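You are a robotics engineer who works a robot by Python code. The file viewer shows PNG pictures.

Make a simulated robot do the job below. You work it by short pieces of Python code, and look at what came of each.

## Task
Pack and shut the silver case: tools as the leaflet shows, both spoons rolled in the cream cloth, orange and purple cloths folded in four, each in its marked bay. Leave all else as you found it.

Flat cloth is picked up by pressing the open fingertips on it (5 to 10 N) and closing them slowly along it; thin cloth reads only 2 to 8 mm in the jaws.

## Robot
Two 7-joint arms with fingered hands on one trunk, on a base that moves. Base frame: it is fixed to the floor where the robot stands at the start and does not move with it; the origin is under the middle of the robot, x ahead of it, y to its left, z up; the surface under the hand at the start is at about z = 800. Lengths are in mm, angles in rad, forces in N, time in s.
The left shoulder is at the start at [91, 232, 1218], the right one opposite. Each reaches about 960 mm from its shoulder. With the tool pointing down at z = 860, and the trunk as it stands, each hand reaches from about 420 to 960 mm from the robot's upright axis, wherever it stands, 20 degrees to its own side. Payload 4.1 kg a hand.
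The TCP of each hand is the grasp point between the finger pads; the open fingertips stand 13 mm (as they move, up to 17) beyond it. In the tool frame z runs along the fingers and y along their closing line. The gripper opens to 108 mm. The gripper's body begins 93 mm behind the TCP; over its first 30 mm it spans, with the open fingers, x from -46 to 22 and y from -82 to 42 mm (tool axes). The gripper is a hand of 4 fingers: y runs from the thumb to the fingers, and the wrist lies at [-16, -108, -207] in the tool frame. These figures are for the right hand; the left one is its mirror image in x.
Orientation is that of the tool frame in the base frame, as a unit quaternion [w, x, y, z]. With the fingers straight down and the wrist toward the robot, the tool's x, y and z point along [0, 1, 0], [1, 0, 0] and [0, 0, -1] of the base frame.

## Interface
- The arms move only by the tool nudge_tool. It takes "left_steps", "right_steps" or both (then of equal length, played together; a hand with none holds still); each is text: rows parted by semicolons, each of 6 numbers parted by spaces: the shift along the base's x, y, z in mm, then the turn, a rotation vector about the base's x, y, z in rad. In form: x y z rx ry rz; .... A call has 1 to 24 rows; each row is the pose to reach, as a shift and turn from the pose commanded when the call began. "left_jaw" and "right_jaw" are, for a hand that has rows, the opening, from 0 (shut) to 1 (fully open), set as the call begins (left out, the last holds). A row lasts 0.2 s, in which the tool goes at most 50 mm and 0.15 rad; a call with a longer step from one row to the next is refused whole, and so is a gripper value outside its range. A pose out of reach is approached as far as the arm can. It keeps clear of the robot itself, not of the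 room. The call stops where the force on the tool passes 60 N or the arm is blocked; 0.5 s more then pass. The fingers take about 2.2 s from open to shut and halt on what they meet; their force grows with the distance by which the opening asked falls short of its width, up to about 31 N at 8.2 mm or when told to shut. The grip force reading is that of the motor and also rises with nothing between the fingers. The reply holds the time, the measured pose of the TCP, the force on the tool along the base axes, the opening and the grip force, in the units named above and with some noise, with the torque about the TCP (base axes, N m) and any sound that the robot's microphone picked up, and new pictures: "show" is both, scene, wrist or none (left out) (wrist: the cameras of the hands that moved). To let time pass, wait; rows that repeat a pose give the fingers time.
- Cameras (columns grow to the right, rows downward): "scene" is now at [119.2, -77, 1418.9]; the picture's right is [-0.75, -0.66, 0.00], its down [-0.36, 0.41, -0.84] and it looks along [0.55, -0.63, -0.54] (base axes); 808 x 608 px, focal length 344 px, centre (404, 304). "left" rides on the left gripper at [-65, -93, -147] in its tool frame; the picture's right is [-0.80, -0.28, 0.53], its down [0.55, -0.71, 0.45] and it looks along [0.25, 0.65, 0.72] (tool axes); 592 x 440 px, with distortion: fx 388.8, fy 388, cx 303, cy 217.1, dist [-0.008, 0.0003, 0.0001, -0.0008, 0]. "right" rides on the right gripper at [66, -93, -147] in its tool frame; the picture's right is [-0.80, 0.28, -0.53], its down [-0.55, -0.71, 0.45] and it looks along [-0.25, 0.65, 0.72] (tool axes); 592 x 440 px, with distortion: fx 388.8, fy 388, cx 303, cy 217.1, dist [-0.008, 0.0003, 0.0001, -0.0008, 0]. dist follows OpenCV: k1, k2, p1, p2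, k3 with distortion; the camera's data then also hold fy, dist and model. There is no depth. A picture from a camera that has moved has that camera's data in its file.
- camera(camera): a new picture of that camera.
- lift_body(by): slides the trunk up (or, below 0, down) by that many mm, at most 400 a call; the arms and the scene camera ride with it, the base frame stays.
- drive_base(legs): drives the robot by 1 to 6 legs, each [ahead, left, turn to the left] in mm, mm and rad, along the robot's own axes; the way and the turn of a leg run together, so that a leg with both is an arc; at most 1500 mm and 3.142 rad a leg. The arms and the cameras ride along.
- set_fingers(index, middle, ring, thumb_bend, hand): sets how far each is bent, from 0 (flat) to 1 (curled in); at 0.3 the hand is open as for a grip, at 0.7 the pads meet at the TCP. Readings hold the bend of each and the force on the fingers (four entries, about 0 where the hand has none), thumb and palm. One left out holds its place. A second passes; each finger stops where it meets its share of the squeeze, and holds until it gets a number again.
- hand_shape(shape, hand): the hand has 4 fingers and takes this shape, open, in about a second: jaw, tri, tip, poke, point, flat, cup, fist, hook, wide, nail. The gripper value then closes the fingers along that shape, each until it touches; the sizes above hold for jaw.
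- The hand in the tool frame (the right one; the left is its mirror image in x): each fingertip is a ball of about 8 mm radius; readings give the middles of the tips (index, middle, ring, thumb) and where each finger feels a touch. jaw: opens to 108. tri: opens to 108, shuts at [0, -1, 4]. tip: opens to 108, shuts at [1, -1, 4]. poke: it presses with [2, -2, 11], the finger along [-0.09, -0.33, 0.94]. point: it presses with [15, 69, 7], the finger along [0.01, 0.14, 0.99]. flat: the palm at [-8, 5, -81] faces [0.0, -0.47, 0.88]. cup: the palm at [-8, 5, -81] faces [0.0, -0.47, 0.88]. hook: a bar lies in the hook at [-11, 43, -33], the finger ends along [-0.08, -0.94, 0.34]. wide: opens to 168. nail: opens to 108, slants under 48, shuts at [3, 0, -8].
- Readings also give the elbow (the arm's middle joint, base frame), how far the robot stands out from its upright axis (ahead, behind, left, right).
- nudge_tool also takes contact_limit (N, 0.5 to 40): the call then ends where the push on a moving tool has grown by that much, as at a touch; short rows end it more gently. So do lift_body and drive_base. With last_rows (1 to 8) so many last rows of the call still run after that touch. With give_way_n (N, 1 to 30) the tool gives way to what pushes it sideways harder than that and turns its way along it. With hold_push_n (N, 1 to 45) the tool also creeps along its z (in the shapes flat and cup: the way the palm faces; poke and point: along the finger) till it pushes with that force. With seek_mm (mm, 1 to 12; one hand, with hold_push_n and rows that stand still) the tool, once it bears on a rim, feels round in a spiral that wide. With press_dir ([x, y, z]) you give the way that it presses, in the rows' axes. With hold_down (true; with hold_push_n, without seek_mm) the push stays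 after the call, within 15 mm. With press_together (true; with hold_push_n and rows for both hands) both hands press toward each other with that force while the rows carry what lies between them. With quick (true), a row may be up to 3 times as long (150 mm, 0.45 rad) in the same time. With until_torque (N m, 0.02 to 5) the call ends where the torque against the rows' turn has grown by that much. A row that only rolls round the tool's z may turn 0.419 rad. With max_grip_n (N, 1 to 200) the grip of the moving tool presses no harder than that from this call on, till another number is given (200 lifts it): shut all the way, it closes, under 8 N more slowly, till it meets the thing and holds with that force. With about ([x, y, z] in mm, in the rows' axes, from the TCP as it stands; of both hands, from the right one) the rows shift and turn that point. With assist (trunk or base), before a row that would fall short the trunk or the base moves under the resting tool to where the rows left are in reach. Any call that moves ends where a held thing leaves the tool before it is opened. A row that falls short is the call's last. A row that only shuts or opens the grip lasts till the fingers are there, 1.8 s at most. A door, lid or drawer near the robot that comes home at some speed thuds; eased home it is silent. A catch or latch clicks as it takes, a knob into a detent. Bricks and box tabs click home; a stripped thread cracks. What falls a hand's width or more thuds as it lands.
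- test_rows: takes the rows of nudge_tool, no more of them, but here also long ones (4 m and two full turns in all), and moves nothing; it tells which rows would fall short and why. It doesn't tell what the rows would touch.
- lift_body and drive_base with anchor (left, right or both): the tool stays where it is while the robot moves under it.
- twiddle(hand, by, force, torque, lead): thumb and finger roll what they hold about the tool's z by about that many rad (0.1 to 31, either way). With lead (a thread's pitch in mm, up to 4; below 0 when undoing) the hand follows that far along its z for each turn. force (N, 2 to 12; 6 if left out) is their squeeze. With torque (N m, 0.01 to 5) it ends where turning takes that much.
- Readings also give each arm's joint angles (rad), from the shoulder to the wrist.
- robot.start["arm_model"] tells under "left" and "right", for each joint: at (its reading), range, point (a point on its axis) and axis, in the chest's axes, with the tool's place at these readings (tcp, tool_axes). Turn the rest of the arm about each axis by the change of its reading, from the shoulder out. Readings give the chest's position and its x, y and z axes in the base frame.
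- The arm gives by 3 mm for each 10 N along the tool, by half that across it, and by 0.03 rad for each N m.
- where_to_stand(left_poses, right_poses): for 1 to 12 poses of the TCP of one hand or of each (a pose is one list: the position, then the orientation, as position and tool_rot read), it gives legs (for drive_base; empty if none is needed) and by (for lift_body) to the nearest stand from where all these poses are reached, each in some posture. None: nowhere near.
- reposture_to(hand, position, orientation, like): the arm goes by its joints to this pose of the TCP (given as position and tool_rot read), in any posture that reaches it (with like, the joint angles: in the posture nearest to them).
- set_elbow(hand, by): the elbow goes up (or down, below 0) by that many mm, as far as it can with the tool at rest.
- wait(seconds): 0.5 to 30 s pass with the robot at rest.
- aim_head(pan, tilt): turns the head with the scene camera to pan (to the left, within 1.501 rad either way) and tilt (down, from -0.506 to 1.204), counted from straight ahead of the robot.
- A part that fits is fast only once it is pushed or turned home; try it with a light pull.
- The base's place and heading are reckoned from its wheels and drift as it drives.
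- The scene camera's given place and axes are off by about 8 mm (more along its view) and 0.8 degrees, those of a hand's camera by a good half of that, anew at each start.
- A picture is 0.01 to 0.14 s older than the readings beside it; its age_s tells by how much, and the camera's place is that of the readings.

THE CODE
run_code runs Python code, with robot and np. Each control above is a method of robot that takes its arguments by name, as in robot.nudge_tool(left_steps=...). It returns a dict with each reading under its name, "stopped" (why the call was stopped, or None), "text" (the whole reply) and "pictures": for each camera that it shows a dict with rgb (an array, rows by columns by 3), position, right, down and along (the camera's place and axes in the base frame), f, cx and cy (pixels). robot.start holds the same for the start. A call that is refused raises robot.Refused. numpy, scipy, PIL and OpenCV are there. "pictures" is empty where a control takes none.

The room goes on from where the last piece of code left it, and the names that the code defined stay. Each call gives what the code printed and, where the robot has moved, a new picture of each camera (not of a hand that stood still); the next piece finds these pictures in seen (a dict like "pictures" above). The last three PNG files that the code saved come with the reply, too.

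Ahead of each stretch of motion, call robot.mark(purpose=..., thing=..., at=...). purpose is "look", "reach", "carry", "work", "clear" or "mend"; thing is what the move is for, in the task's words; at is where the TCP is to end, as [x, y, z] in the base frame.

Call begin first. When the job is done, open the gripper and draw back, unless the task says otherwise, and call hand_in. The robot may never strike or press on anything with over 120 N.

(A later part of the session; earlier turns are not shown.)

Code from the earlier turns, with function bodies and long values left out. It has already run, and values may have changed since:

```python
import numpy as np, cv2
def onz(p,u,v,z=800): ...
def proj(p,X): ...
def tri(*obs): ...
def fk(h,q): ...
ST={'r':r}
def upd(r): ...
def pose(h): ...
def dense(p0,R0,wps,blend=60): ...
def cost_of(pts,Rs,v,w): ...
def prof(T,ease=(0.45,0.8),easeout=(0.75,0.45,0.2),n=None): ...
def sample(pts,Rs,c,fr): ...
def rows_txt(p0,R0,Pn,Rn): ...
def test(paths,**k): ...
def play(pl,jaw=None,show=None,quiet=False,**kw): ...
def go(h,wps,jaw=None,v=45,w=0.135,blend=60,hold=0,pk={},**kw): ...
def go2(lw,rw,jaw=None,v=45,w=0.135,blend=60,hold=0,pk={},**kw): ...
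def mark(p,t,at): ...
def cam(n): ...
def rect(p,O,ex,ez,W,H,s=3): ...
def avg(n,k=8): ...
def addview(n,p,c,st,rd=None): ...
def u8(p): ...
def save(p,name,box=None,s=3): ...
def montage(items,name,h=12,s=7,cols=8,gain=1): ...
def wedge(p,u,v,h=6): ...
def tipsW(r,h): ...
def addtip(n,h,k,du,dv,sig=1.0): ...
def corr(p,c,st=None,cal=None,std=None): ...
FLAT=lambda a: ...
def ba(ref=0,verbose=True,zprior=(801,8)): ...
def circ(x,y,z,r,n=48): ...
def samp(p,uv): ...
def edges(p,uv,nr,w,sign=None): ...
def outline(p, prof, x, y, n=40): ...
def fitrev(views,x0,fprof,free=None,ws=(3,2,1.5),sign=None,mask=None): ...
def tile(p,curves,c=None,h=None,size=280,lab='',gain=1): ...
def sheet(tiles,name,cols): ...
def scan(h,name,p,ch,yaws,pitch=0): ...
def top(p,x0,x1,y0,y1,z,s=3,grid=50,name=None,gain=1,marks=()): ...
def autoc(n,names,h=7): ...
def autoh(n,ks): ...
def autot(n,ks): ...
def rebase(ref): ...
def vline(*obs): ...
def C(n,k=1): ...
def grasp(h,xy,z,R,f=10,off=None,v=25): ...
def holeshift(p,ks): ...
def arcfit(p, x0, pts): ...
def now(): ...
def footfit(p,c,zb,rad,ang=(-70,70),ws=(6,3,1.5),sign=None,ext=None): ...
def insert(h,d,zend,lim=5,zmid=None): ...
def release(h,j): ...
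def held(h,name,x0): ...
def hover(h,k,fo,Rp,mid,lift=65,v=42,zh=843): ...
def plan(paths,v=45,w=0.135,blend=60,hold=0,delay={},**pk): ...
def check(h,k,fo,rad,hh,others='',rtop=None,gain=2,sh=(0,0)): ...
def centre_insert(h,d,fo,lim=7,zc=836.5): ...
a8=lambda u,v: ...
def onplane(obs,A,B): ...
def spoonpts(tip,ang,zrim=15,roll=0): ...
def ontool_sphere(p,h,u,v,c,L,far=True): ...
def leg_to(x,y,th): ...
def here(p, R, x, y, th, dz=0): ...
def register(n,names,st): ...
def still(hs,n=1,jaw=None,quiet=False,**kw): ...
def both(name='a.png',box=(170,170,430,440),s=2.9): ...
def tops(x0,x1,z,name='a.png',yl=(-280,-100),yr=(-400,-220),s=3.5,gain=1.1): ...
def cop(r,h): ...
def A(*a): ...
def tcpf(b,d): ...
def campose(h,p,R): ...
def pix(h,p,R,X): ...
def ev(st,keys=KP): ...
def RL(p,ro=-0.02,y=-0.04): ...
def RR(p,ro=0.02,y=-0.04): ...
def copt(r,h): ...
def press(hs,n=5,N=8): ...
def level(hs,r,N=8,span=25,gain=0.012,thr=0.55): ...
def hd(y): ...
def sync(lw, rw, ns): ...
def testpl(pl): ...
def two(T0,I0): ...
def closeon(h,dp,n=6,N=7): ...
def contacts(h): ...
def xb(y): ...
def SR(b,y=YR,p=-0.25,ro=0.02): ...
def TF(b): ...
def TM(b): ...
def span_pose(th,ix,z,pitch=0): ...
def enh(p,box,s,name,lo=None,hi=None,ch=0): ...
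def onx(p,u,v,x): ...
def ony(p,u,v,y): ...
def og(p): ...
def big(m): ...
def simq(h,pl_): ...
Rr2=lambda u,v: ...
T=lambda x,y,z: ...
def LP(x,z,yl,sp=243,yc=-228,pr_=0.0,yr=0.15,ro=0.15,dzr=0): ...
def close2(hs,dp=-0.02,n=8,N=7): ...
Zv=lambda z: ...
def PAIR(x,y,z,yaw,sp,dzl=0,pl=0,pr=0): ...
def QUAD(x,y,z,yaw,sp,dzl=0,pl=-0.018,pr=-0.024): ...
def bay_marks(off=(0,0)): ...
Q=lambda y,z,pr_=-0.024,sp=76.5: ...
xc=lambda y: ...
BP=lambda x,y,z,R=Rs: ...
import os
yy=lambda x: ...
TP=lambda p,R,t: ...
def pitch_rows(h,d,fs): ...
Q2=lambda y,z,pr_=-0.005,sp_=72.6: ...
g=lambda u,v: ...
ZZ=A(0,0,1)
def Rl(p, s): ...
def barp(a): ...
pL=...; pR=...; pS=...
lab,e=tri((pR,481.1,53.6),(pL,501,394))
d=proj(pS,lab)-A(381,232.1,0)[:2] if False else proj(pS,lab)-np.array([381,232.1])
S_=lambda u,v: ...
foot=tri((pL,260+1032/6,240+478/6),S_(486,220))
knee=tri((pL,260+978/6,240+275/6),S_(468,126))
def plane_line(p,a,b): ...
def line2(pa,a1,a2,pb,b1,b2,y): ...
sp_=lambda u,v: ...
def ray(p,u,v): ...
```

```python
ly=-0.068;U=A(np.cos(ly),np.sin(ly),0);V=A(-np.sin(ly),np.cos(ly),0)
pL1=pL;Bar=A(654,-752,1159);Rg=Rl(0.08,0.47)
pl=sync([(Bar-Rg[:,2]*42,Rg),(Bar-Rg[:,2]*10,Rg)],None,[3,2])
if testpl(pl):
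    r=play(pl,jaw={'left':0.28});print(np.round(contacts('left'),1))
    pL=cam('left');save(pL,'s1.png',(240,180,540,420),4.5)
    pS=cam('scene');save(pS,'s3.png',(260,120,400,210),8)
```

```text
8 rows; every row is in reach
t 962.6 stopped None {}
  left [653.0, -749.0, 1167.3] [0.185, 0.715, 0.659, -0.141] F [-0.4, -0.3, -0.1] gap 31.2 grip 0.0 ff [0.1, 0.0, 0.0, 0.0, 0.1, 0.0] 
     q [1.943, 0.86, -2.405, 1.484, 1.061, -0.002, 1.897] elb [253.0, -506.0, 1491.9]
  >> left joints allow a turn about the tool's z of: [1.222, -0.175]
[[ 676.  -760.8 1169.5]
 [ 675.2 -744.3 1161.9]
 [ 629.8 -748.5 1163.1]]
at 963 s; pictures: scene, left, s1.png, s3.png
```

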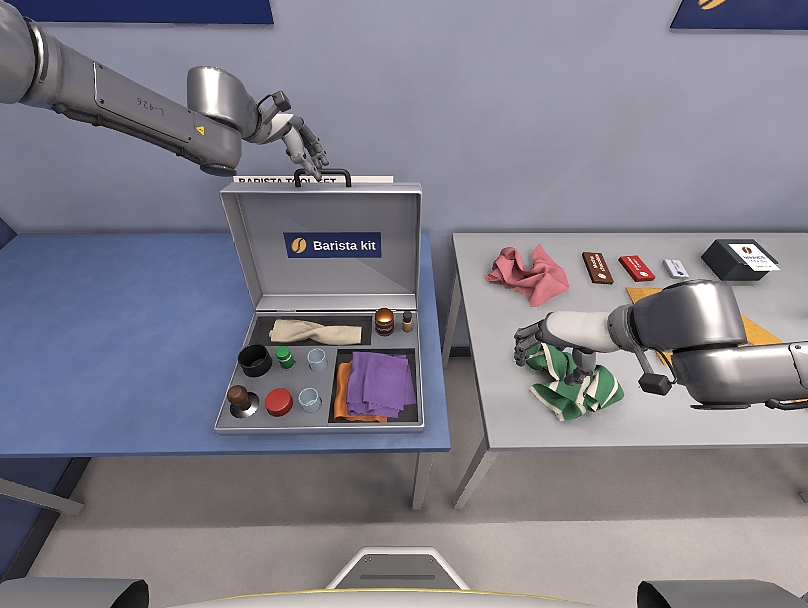

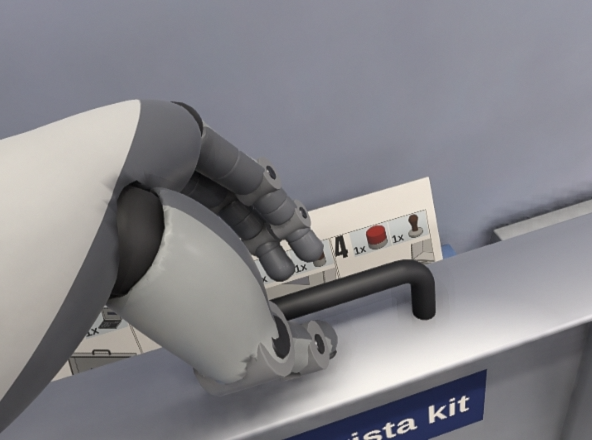

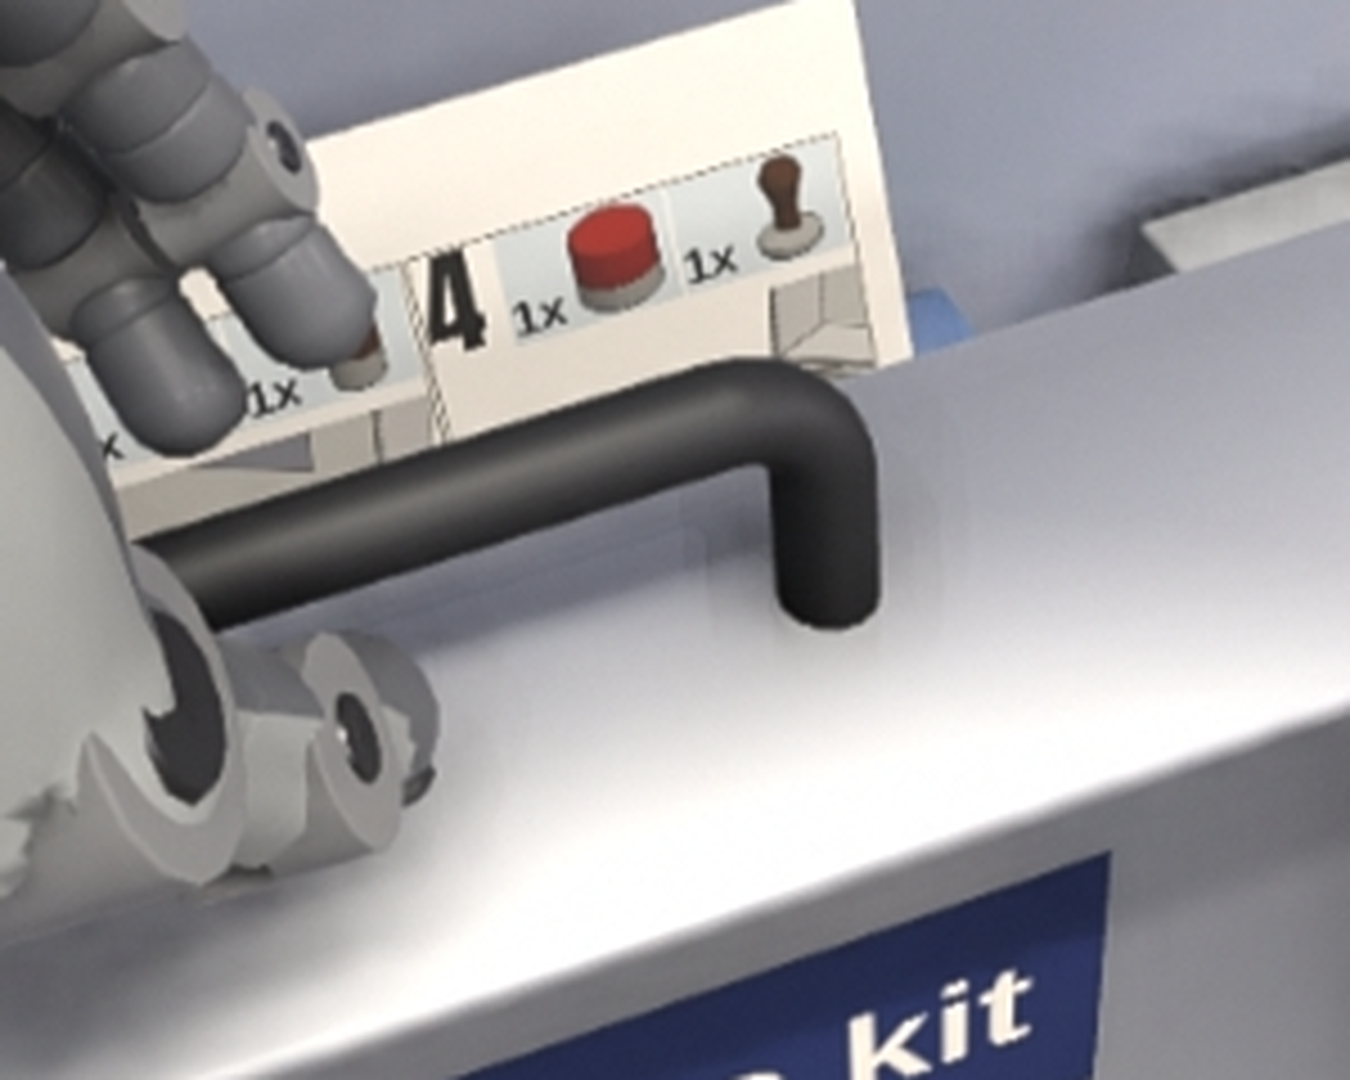

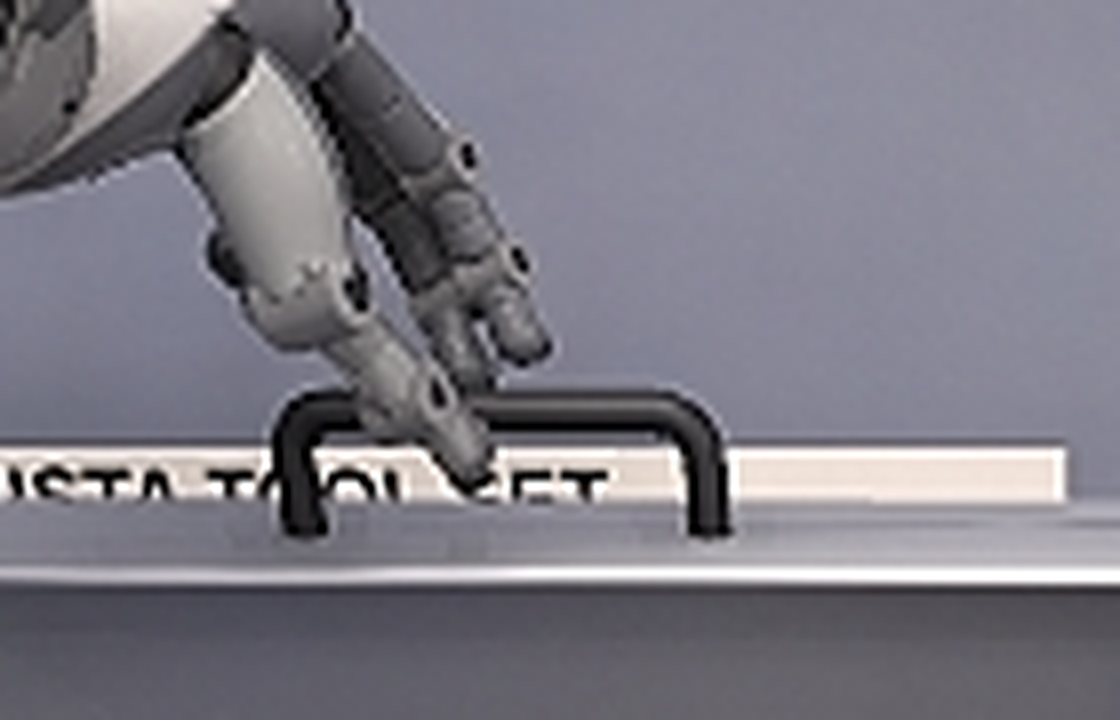

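```python
L2=lambda u,v:(240+u/4.5,180+v/4.5)
th=contacts('left')[2];ix=contacts('left')[0]
d=((proj(pS,th)-np.array([260+468/8,120+463/8]))+(proj(pS,ix)-np.array([260+524/8,120+338/8])))/2;print('bias',d,proj(pS,th),proj(pS,ix))
S2=lambda u,v:(260+u/8+d[0],120+v/8+d[1])
print('foot',tri((pL1,260+1032/6,240+478/6),(pL,*L2(829,600))),tri((pL,*L2(829,600)),(pS,*S2(709,528))))
for y in (-752,-780):
    print('bar',line2(pL1,(260+200/6,240+479/6),(260+850/6,240+272/6),pL,L2(250,565),L2(700,423),y),line2(pS,S2(340,410),S2(660,411),pL,L2(250,565),L2(700,423),y))
    print('edge',line2(pL1,(260+340/6,240+945/6),(260+1300/6,240+612/6),pL,L2(300,1055),L2(1300,715),y),line2(pS,S2(100,578),S2(1000,580),pL,L2(300,1055),L2(1300,715),y))
```

```text
bias [ 1.72 -6.35] [320.31 170.72] [327.13 156.71]
foot (array([ 639.88, -807.16, 1130.98]), [0.7, 0.7]) (array([ 637.34, -806.05, 1136.23]), [0.2, 0.2])
bar [ 651.97 -752.   1162.97] [ 650.96 -752.   1164.5 ]
edge [ 611.14 -752.   1140.21] [ 611.4  -752.   1139.47]
bar [ 649.9  -780.   1162.85] [ 649.12 -780.   1164.03]
edge [ 608.63 -780.   1140.92] [ 609.26 -780.   1139.15]
at 963 s; pictures: none, as the robot has not moved
```

```python
H0=A(537,-752,834);Bar=A(651.5,-752,1163.5);RAD=np.hypot((Bar-H0)@U,(Bar-H0)[2]);a0=np.arctan2((Bar-H0)[2],(Bar-H0)@U);a1=np.radians(174.5)
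H0=Bar-RAD*(np.cos(a0)*U+np.sin(a0)*ZZ)
def lidpose(a,dep=11,s1=0.52,p1=0.68,dr=0):
    f=(a-a0)/(a1-a0);R=Rl(0.08+(p1-0.08)*np.clip(f*1.35,0,1),0.47+(s1-0.47)*np.clip(f*2,0,1))
    return H0+(RAD+dr)*(np.cos(a)*U+np.sin(a)*ZZ)+R[:,2]*dep,R
print(RAD,np.degrees(a0),H0)
for s1,p1 in ((0.47,0.68),(0.55,0.68),(0.5,0.85)):
    W=[lidpose(a,11,s1,p1) for a in np.linspace(a0,a1+0.03,24)]
    t=robot.test_rows(left_steps=rows_txt(*pose('left'),np.array([w[0] for w in W]),np.array([w[1] for w in W])))
    print(s1,p1,' | '.join(l for l in t['text'].split('\n'))[:500])
try:
    print(simq('left',{'left':(np.array([w[0] for w in W]),np.array([w[1] for w in W]))}))
except Exception as e: print(e)
```

```text
348.74055053120225 70.87892140788365 [ 537.53 -744.24  834.  ]
0.47 0.68 every row is in reach | left fingertips at the last pose, as now bent (base frame): [[214.0, -736.0, 863.0], [219.0, -720.0, 856.0], [168.0, -671.0, 876.0], [180.0, -724.0, 831.0]]
0.55 0.68 every row is in reach | left fingertips at the last pose, as now bent (base frame): [[213.0, -736.0, 864.0], [219.0, -721.0, 856.0], [171.0, -669.0, 873.0], [180.0, -725.0, 831.0]]
0.5 0.85 every row is in reach | left fingertips at the last pose, as now bent (base frame): [[212.0, -736.0, 868.0], [219.0, -721.0, 861.0], [167.0, -670.0, 870.0], [184.0, -725.0, 830.0]]
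[[ 1.88  0.85 -2.34  1.46  1.03 -0.04  1.9   0.01]
 [ 1.77  1.   -2.09  1.61  0.83 -0.23  1.91  0.01]
 [ 1.69  1.09 -1.95  1.73  0.66 -0.34  1.97  0.34]
 [ 1.62  1.16 -1.86  1.85  0.51 -0.42  2.04  0.1 ]
 [ 1.55  1.22 -1.79  1.95  0.37 -0.5   2.1   0.04]
 [ 1.48  1.26 -1.74  2.05  0.24 -0.57  2.16  0.02]
 [ 1.41  1.3  -1.7   2.14  0.11 -0.63  2.21  0.02]
 [ 1.34  1.33 -1.67  2.22 -0.02 -0.7   2.26  0.02]
 [ 1.27  1.35 -1.65  2.29 -0.14 -0.77  2.3   0.02]
 [ 1.19  1.37 -1.65  2.34 -0.28 -0.84  2.33  0.02]
 [ 1.11  1.37 -1.65  2.39 -0.41 -0.91  2.36  0.02]
 [ 1.03  1.36 -1.67  2.42 -0.55 -0.97  2.38  0.02]
 [ 0.95  1.34 -1.69  2.43 -0.69 -1.04  2.39  0.02]
 [ 0.87  1.31 -1.71  2.43 -0.83 -1.11  2.4   0.02]
 [ 0.8   1.28 -1.74  2.41 -0.96 -1.16  2.4   0.02]
 [ 0.73  1.24 -1.76  2.37 -1.09 -1.21  2.41  0.02]
 [ 0.66  1.2  -1.78  2.31 -1.21 -1.26  2.43  0.02]
 [ 0.61  1.16 -1.8   2.25 -1.3  -1.3   2.45  0.01]
 [ 0.57  1.12 -1.82  2.19 -1.35 -1.32  2.47  0.  ]
 [ 0.53  1.09 -1.83  2.13 -1.39 -1.34  2.5   0.  ]
 [ 0.5   1.05 -1.84  2.05 -1.43 -1.36  2.54  0.  ]
 [ 0.47  1.01 -1.85  1.97 -1.45 -1.37  2.58  0.  ]
 [ 0.45  0.97 -1.86  1.89 -1.48 -1.39  2.62  0.  ]
 [ 0.43  0.93 -1.86  1.8  -1.49 -1.4   2.67  0.  ]]
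at 963 s; pictures: scene
```

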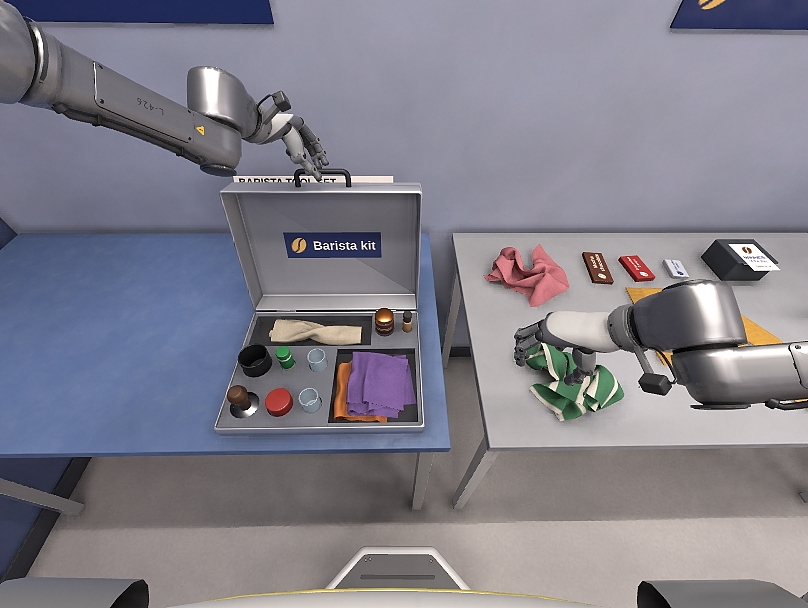

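```python
LP=lambda a,dep=11,dr=0:lidpose(a,dep,0.5,0.8,dr)
pl=sync([LP(a0,10.5)],None,[2])
r=play(pl,quiet=True);print(r['left_wrist_force'],r['left_position'])
r=still(('left',),4,jaw=0.0,max_grip_n=12)
print(np.round(contacts('left'),1))
pL=cam('left');save(pL,'s1.png',(200,180,500,420),4);pS=cam('scene');save(pS,'s3.png',(260,120,400,210),8)
```

```text
[0.4, 0.6, 0.2] [653.3, -754.7, 1154.8]
t 966.5 stopped None {}
  left [652.5, -755.0, 1152.5] [0.187, 0.715, 0.658, -0.143] F [-4.1, 0.7, -0.6] gap 2.7 grip 11.9 ff [5.2, 0.6, 0.0, 0.1, 9.6, 0.1] 
     q [1.88, 0.873, -2.32, 1.484, 1.023, -0.052, 1.89] elb [255.7, -496.3, 1475.9]
  >> left joints allow a turn about the tool's z of: [1.222, -0.349]
   tips [[-8.5, 7.4, 4.4], [9.6, 1.1, 1.3], [27.2, -5.7, -69.5], [-0.9, -8.6, 3.4]]
[[ 659.3 -765.  1153. ]
 [ 654.5 -747.1 1147.1]
 [ 644.  -756.8 1149.2]]
at 967 s; pictures: scene, left, s1.png, s3.png
```

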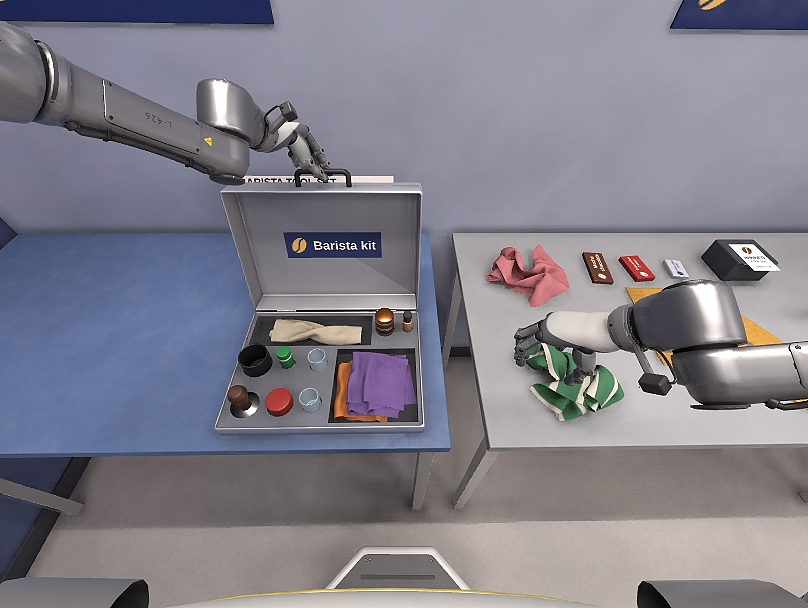

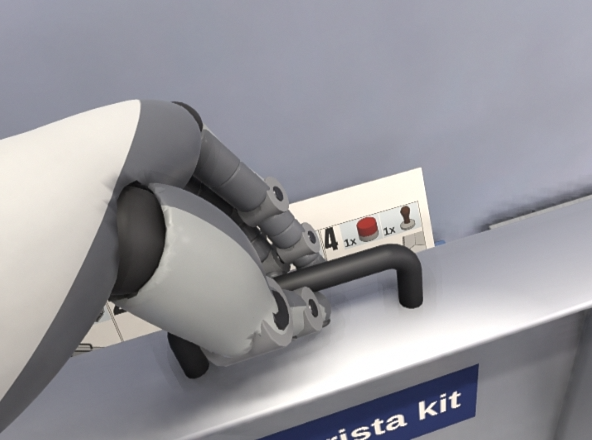

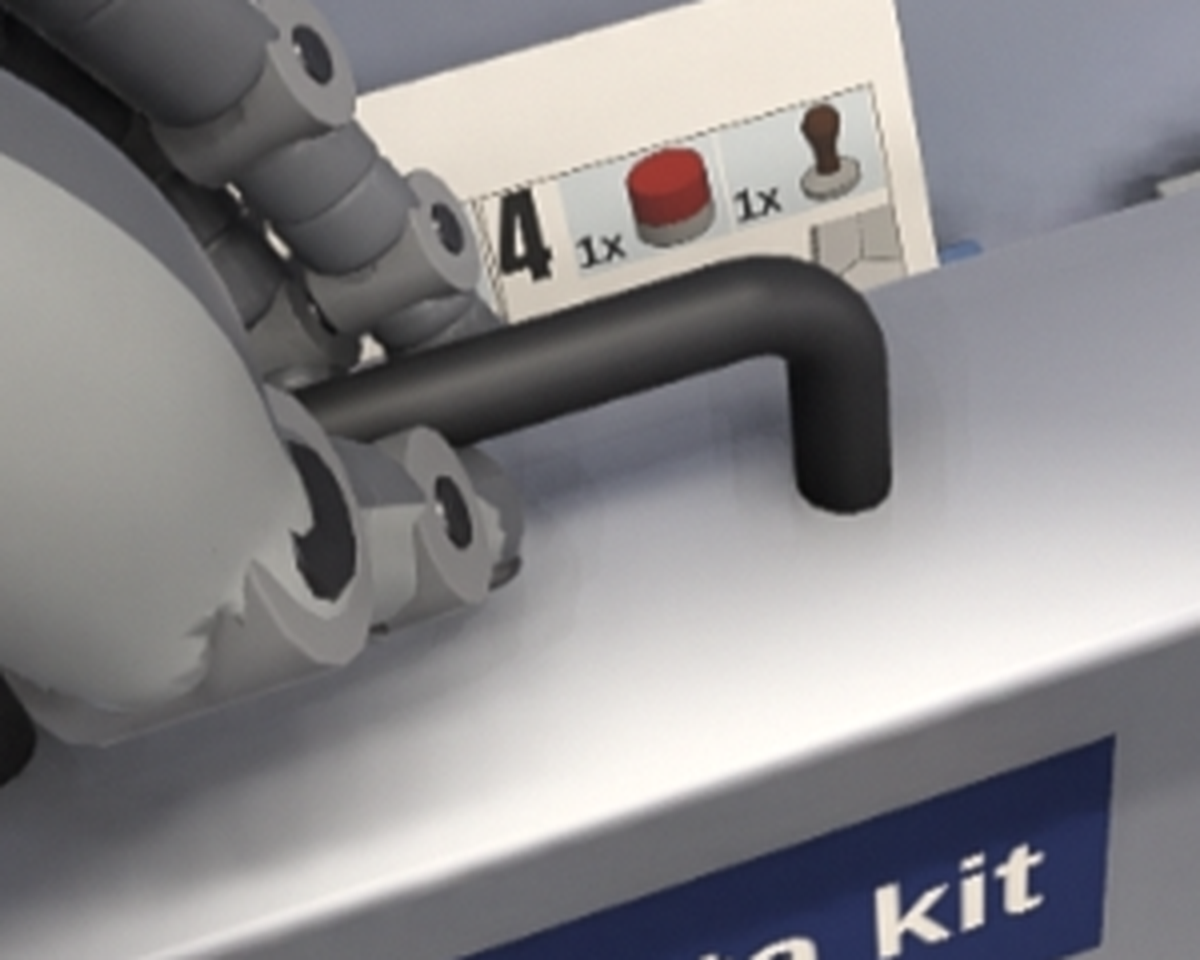

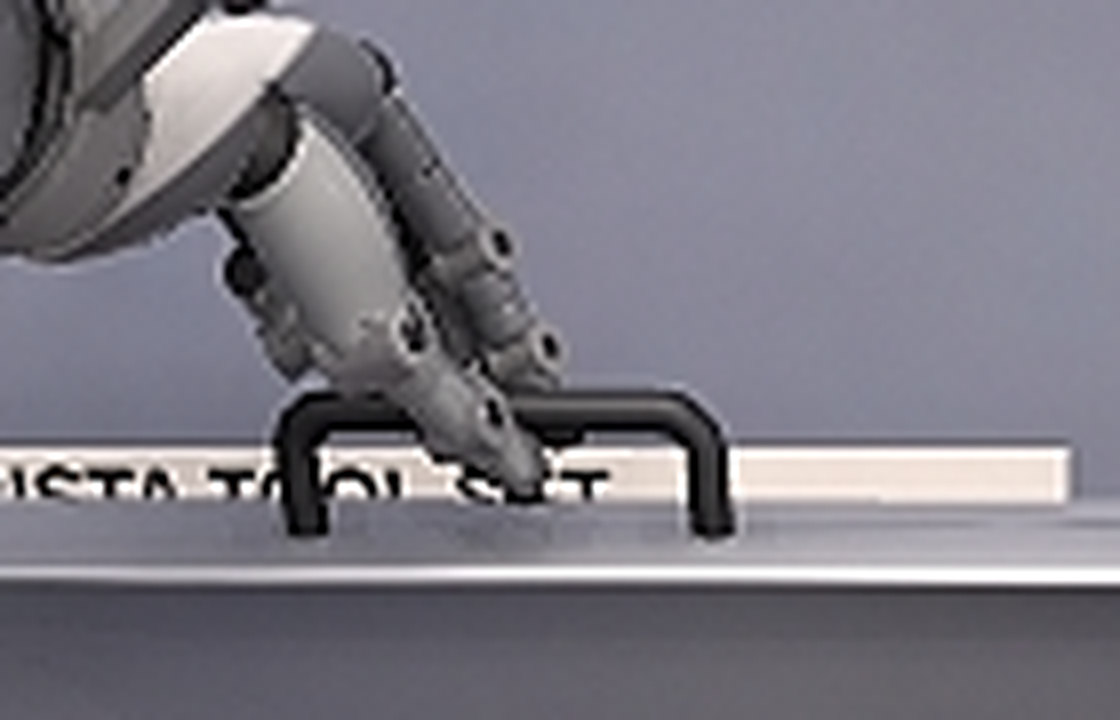

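```python
def arc(degs,dr=0,dr0=None,**kw):
    drs=np.linspace(dr if dr0 is None else dr0,dr,len(degs))
    W=[LP(np.radians(x),11,q) for x,q in zip(degs,drs)]
    pl={'left':(np.array([w[0] for w in W]),np.array([w[1] for w in W]))}
    if not testpl(pl): return None
    r=play(pl,**kw);a=np.radians(degs[-1]);F=np.array(r['left_wrist_force'])
    er=np.cos(a)*U+np.sin(a)*ZZ;et=-np.sin(a)*U+np.cos(a)*ZZ
    print('radial %.1f tang %.1f lat %.1f'%(F@er,F@et,F@V),'err',np.round(pose('left')[0]-W[-1][0],1),r['left_fingertips']);return r
mark('work','silver case lid',LP(a1)[0])
r=arc([71.6,73.2,75.7,79,82.7,86.5,90.3,94,97,99])
pL=cam('left');save(pL,'s1.png',(200,180,500,420),3)
```

```text
10 rows; every row is in reach
t 969.2 stopped None {}
  left [486.8, -743.5, 1167.6] [0.285, 0.727, 0.622, -0.06] F [1.2, 3.8, -4.9] gap 1.8 grip 11.7 ff [6.5, 0.0, 0.0, 0.1, 9.0, 0.0] 
     q [1.436, 1.319, -1.733, 2.159, 0.096, -0.634, 2.238] elb [172.1, -337.4, 1393.6]
  >> left joints allow a turn about the tool's z of: [6.283, -1.571]
radial -5.0 tang -0.2 lat 3.9 err [ 0.8  2.4 -1.7] [[-8.5, 7.4, 4.4], [9.6, 1.1, 1.3], [26.8, -4.2, -71.1], [-0.9, -8.6, 3.4]]
at 969 s; pictures: scene, left, s1.png
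```

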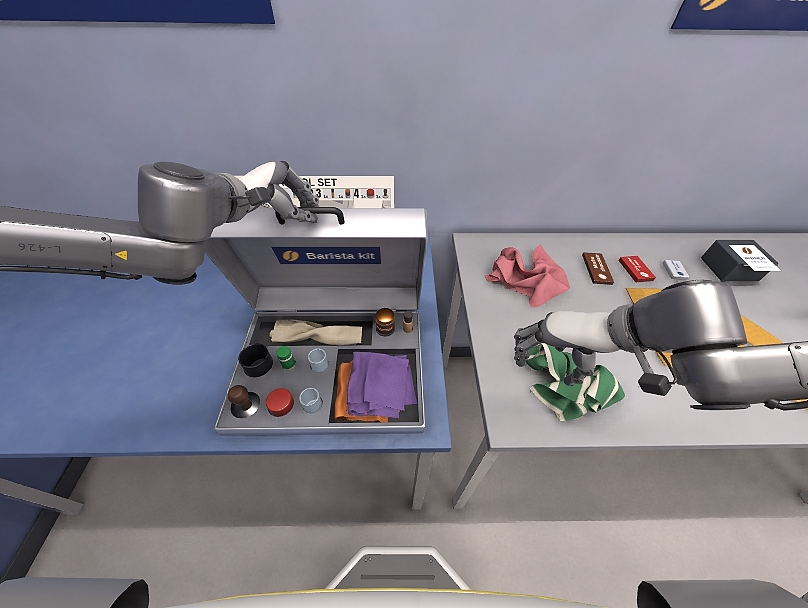

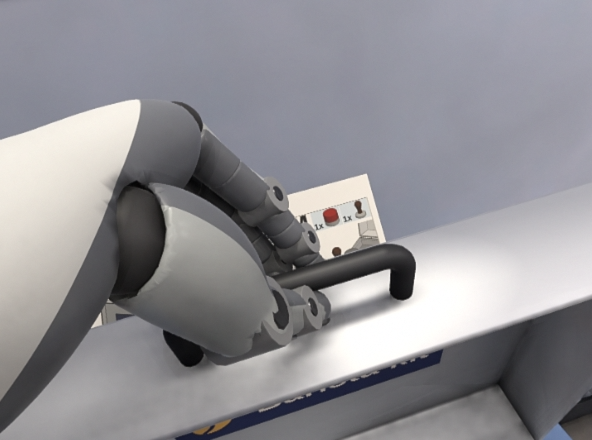

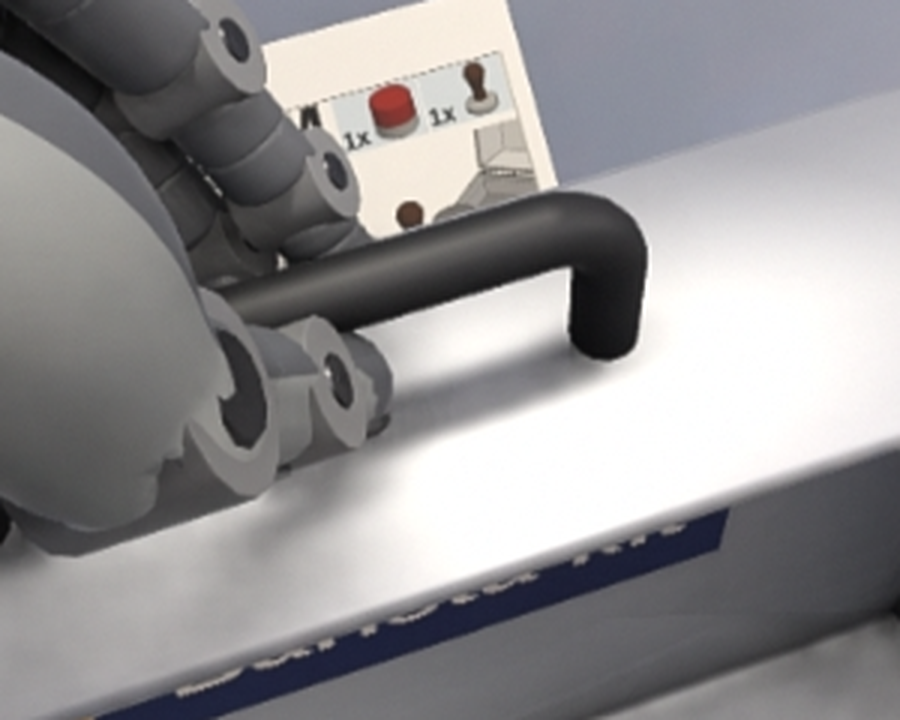

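```python
def refit(dU=0,dZ=0,dly=0):
    global H0,RAD,U,V,ly,acur
    ly+=dly;U=A(np.cos(ly),np.sin(ly),0);V=A(-np.sin(ly),np.cos(ly),0)
    p0,R0=pose('left');b=p0-R0[:,2]*11
    H0=H0+U*dU+ZZ*dZ;H0=H0+V*((b-H0)@V)
    RAD=np.linalg.norm(b-H0);acur=np.degrees(np.arctan2((b-H0)[2],(b-H0)@U));print('H0',H0,'RAD',RAD,'a',acur)
def arc(degs,**kw):
    off=np.array(ST['r']['left_wrist_force'])*0.24*kw.pop('relief',1)
    W=[LP(np.radians(x)) for x in degs]
    pl={'left':(np.array([w[0]+off for w in W]),np.array([w[1] for w in W]))}
    if not testpl(pl): return None
    r=play(pl,**kw);a=np.radians(degs[-1]);F=np.array(r['left_wrist_force'])
    er=np.cos(a)*U+np.sin(a)*ZZ;et=-np.sin(a)*U+np.cos(a)*ZZ
    print('radial %.1f tang %.1f lat %.1f'%(F@er,F@et,F@V),'err',np.round(pose('left')[0]-W[-1][0],1),r['left_fingertips']);return r
refit(3,0,-0.011)
r=arc(list(acur+np.array([1.5,4.3,8,12,16,20,24,28,31.5,34])))
pL=cam('left');save(pL,'s1.png',(200,180,500,420),3)
```

```text
H0 [ 540.67 -742.62  834.  ] RAD 347.4390838124342 a 99.43973286702361
10 rows; every row is in reach
t 971.9 stopped None {}
  left [308.9, -730.7, 1080.4] [0.391, 0.729, 0.559, 0.041] F [-0.3, -1.0, -3.7] gap 1.1 grip 11.3 ff [4.9, 0.1, 0.1, 0.0, 8.2, 0.1] 
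     q [0.869, 1.335, -1.747, 2.428, -0.878, -1.086, 2.435] elb [116.9, -291.0, 1270.8]
  >> left joints allow a turn about the tool's z of: [2.618, -0.175]
radial -2.5 tang 2.7 lat -1.0 err [ 0.8 -1.2  1.7] [[-8.2, 6.4, 4.4], [10.2, 0.2, 1.2], [26.8, -4.2, -71.1], [-1.3, -7.9, 2.4]]
at 972 s; pictures: scene, left, s1.png
```

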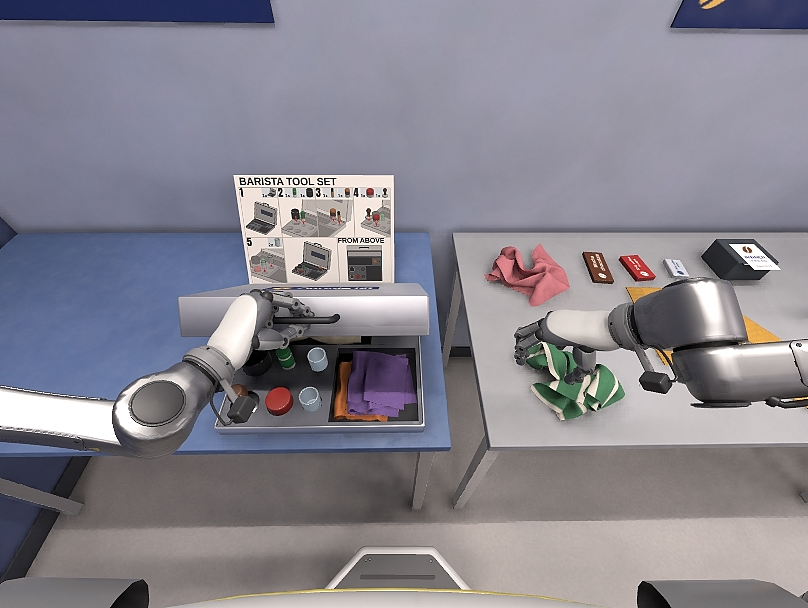

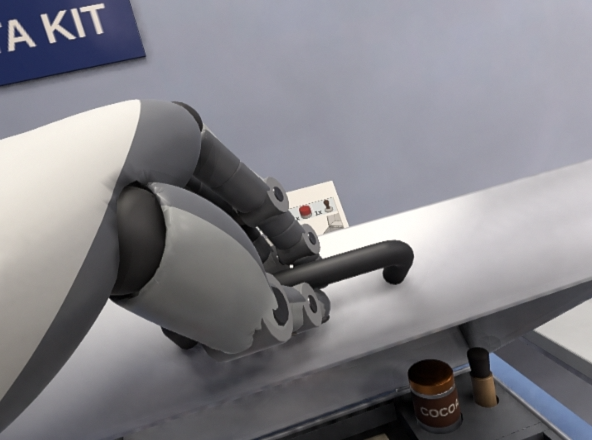

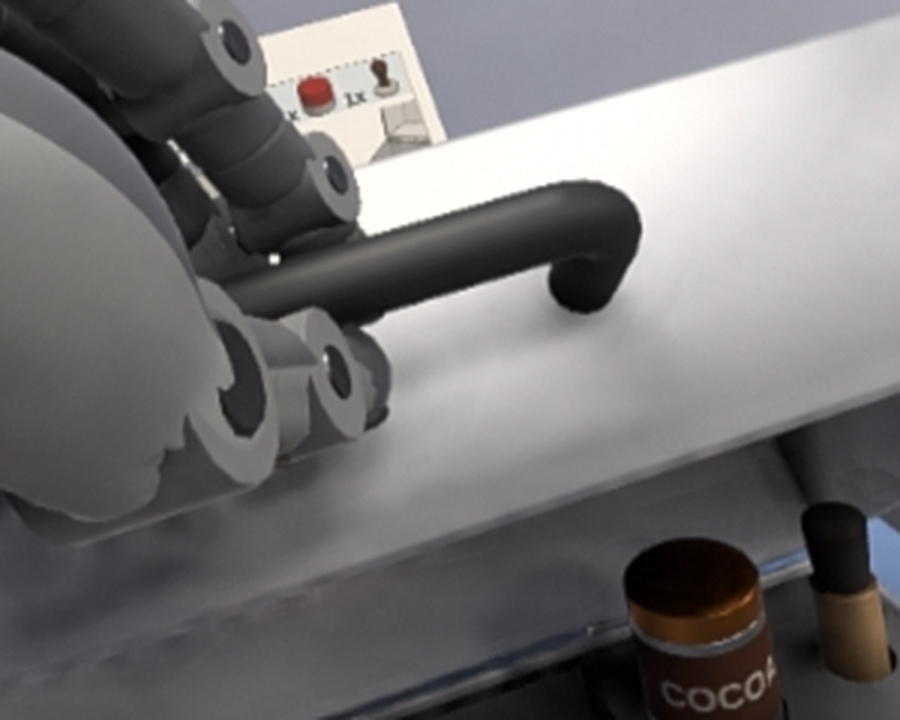

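```python
ims=[cam('scene')['rgb'].astype(float) for _ in range(4)]
m=np.mean(ims,0);save(m,'s1.png',(228,170,402,290),8)
import glob;print(sorted(glob.glob('*.png'),key=os.path.getmtime)[:60])
```

```text
['c.png', 'b.png', 's.png', 't2.png', 'a.png', 't.png', 's2.png', 's3.png', 's1.png']
at 972 s; pictures: s1.png
```

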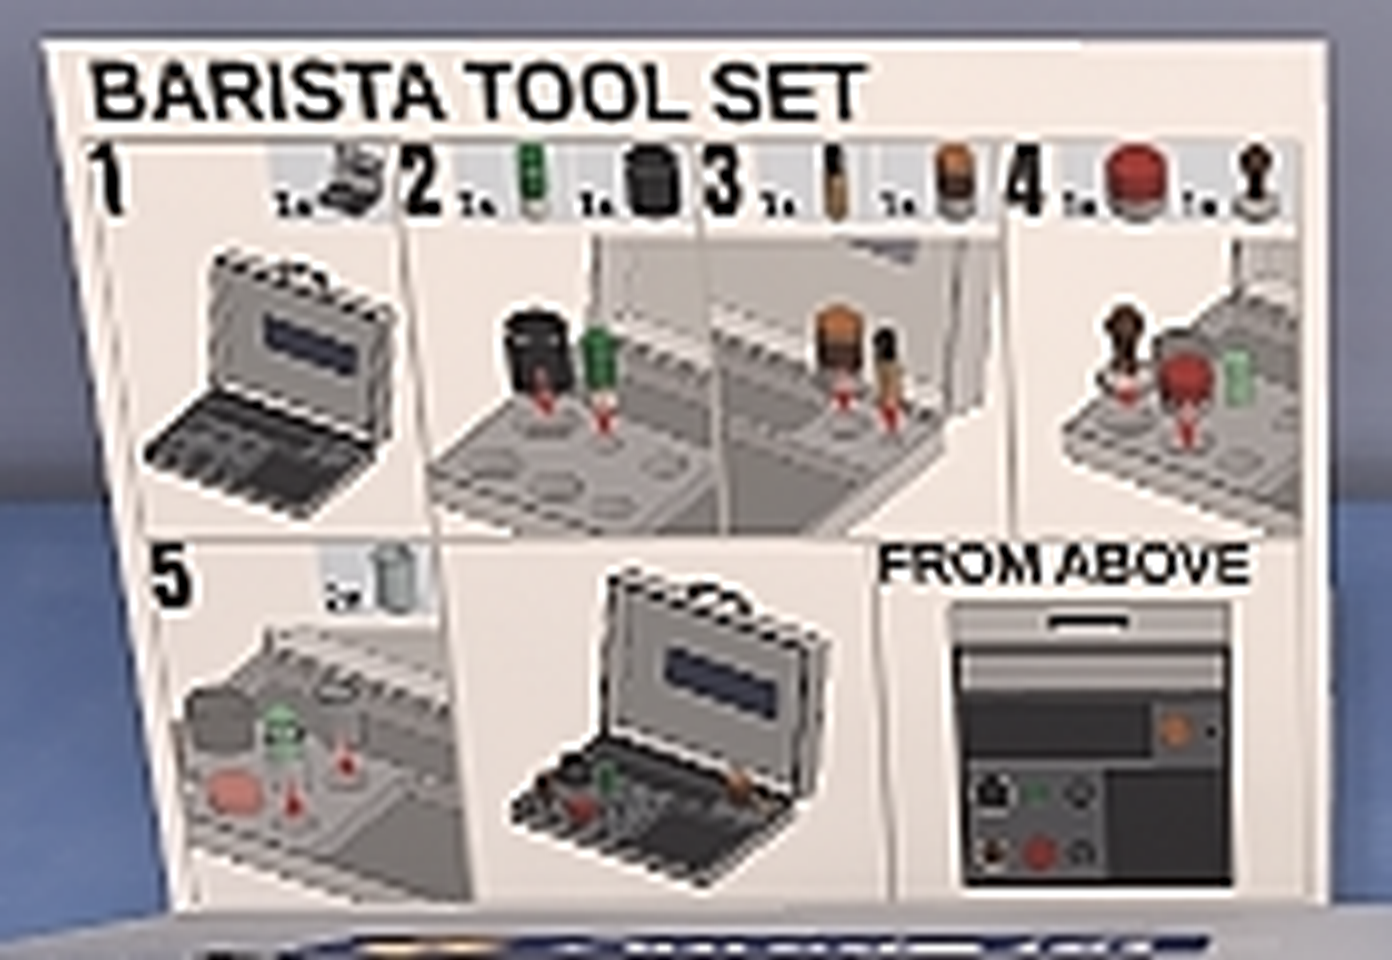

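```python
refit(1,0,0.004)
r=arc(list(acur+(168-acur)*np.array([0.04,0.12,0.23,0.36,0.49,0.62,0.74,0.85,0.94,1])),relief=0.6)
pL=cam('left');save(pL,'s1.png',(150,150,592,440),3)
```

```text
H0 [ 541.65 -742.83  834.  ] RAD 348.6920544597716 a 133.24585026586274
10 rows; every row is in reach
t 974.4 stopped None {}
  left [208.4, -723.0, 897.4] [0.431, 0.719, 0.537, 0.092] F [4.5, -2.1, -3.0] gap 0.1 grip 12.1 ff [5.4, 0.1, 0.3, 0.1, 8.2, 0.0] 
     q [0.487, 1.028, -1.866, 1.976, -1.424, -1.349, 2.602] elb [72.6, -324.9, 1126.2]
  >> left joints allow a turn about the tool's z of: [5.061, -2.793]
radial -5.2 tang 2.0 lat -1.8 err [ 0.3  0.  -2.4] [[-9.7, 5.4, 4.5], [10.2, 0.2, 1.2], [26.8, -4.2, -71.1], [-0.5, -7.4, 1.9]]
at 974 s; pictures: scene, left, s1.png
```

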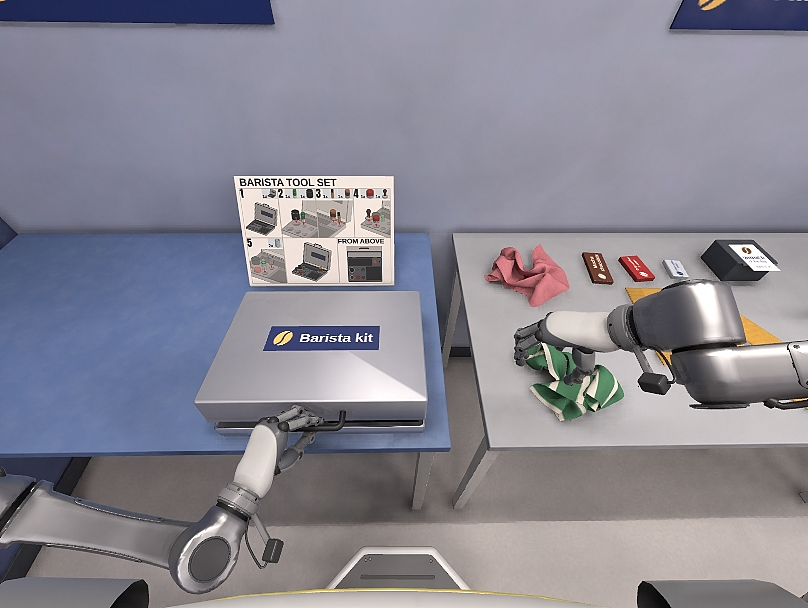

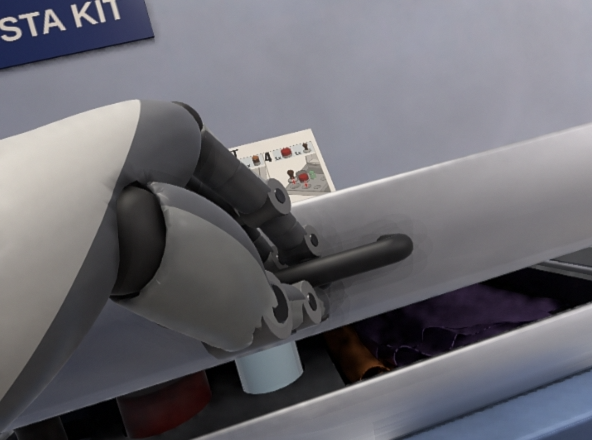

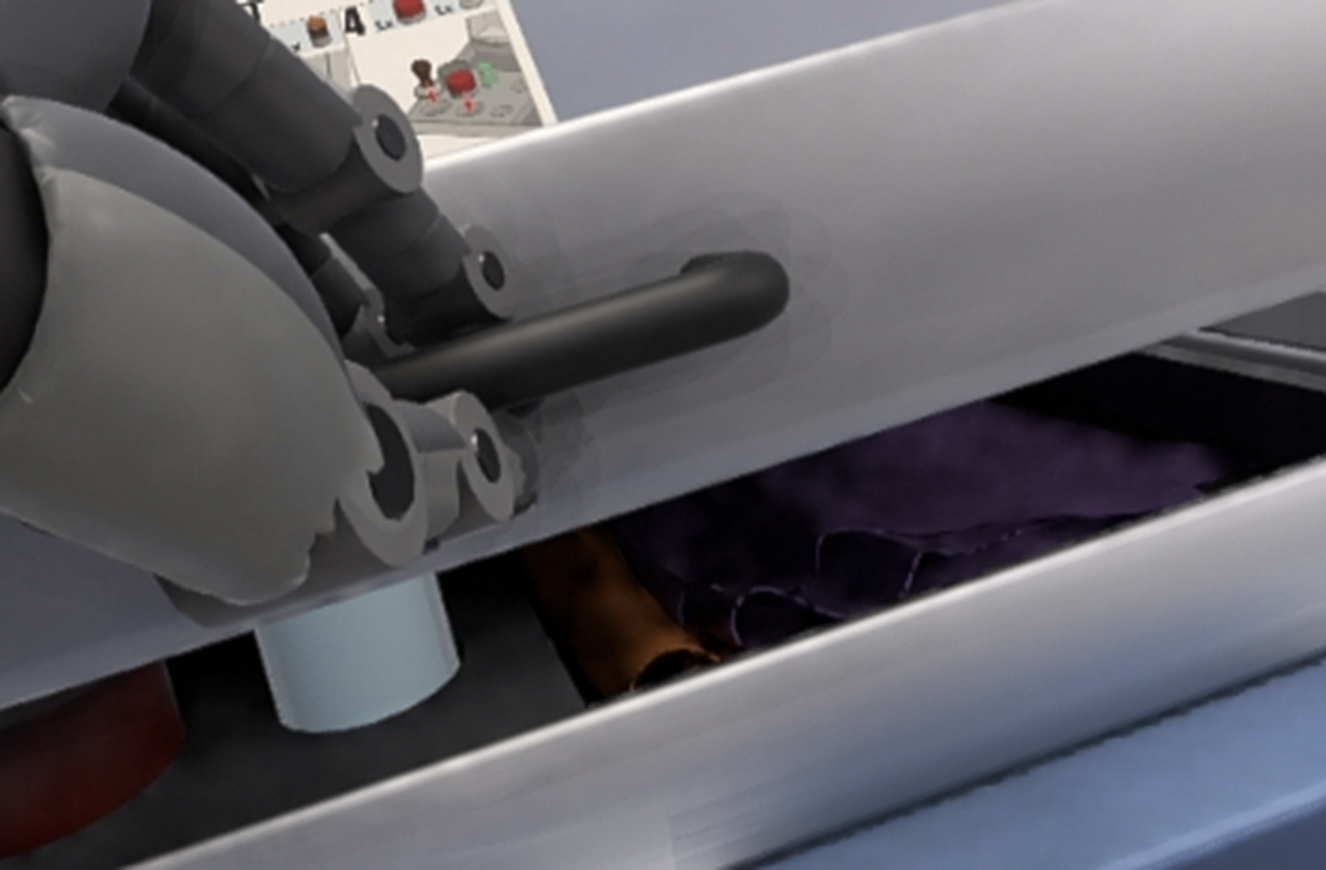

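```python
refit(0,0,0)
Fx=np.array(ST['r']['left_wrist_force']);ST['r']['left_wrist_force']=[Fx[0],Fx[1],0]
r=arc(list(np.r_[acur+1.2,acur+2.6,acur+3.9,np.arange(173,177.1,0.7)]),relief=1,contact_limit=7)
pL=cam('left');save(pL,'s1.png',(150,150,592,440),3)
```

```text
H0 [ 541.66 -742.8   834.  ] RAD 347.9040054408416 a 168.3715298012314
9 rows; every row is in reach
t 976.8 stopped stopped in row 8 (left hand): the force on the tool changed by as much as was asked; the commanded pose now lies on the row's line, as far along as the tool got {}
  left [202.8, -722.8, 860.7] [0.428, 0.721, 0.537, 0.089] F [5.5, 0.8, -1.8] gap 0.2 grip 12.5 ff [6.7, 0.0, 1.7, 0.0, 7.4, 0.0] 
     q [0.463, 0.977, -1.876, 1.874, -1.443, -1.356, 2.655] elb [72.1, -335.2, 1107.8]
  >> left joints allow a turn about the tool's z of: [5.061, -2.967]
  >> stopped in row 8 (left hand): the force on the tool changed by as much as was asked; the commanded pose now lies on the row's line, as far along as the tool got
radial -5.5 tang 1.5 lat 1.2 err [ 0.9 -0.2 12.2] [[-10.6, 6.2, 3.8], [10.2, 0.2, 1.2], [26.8, -4.2, -71.1], [-0.9, -6.3, 1.8]]
at 977 s; pictures: scene, left, s1.png
```

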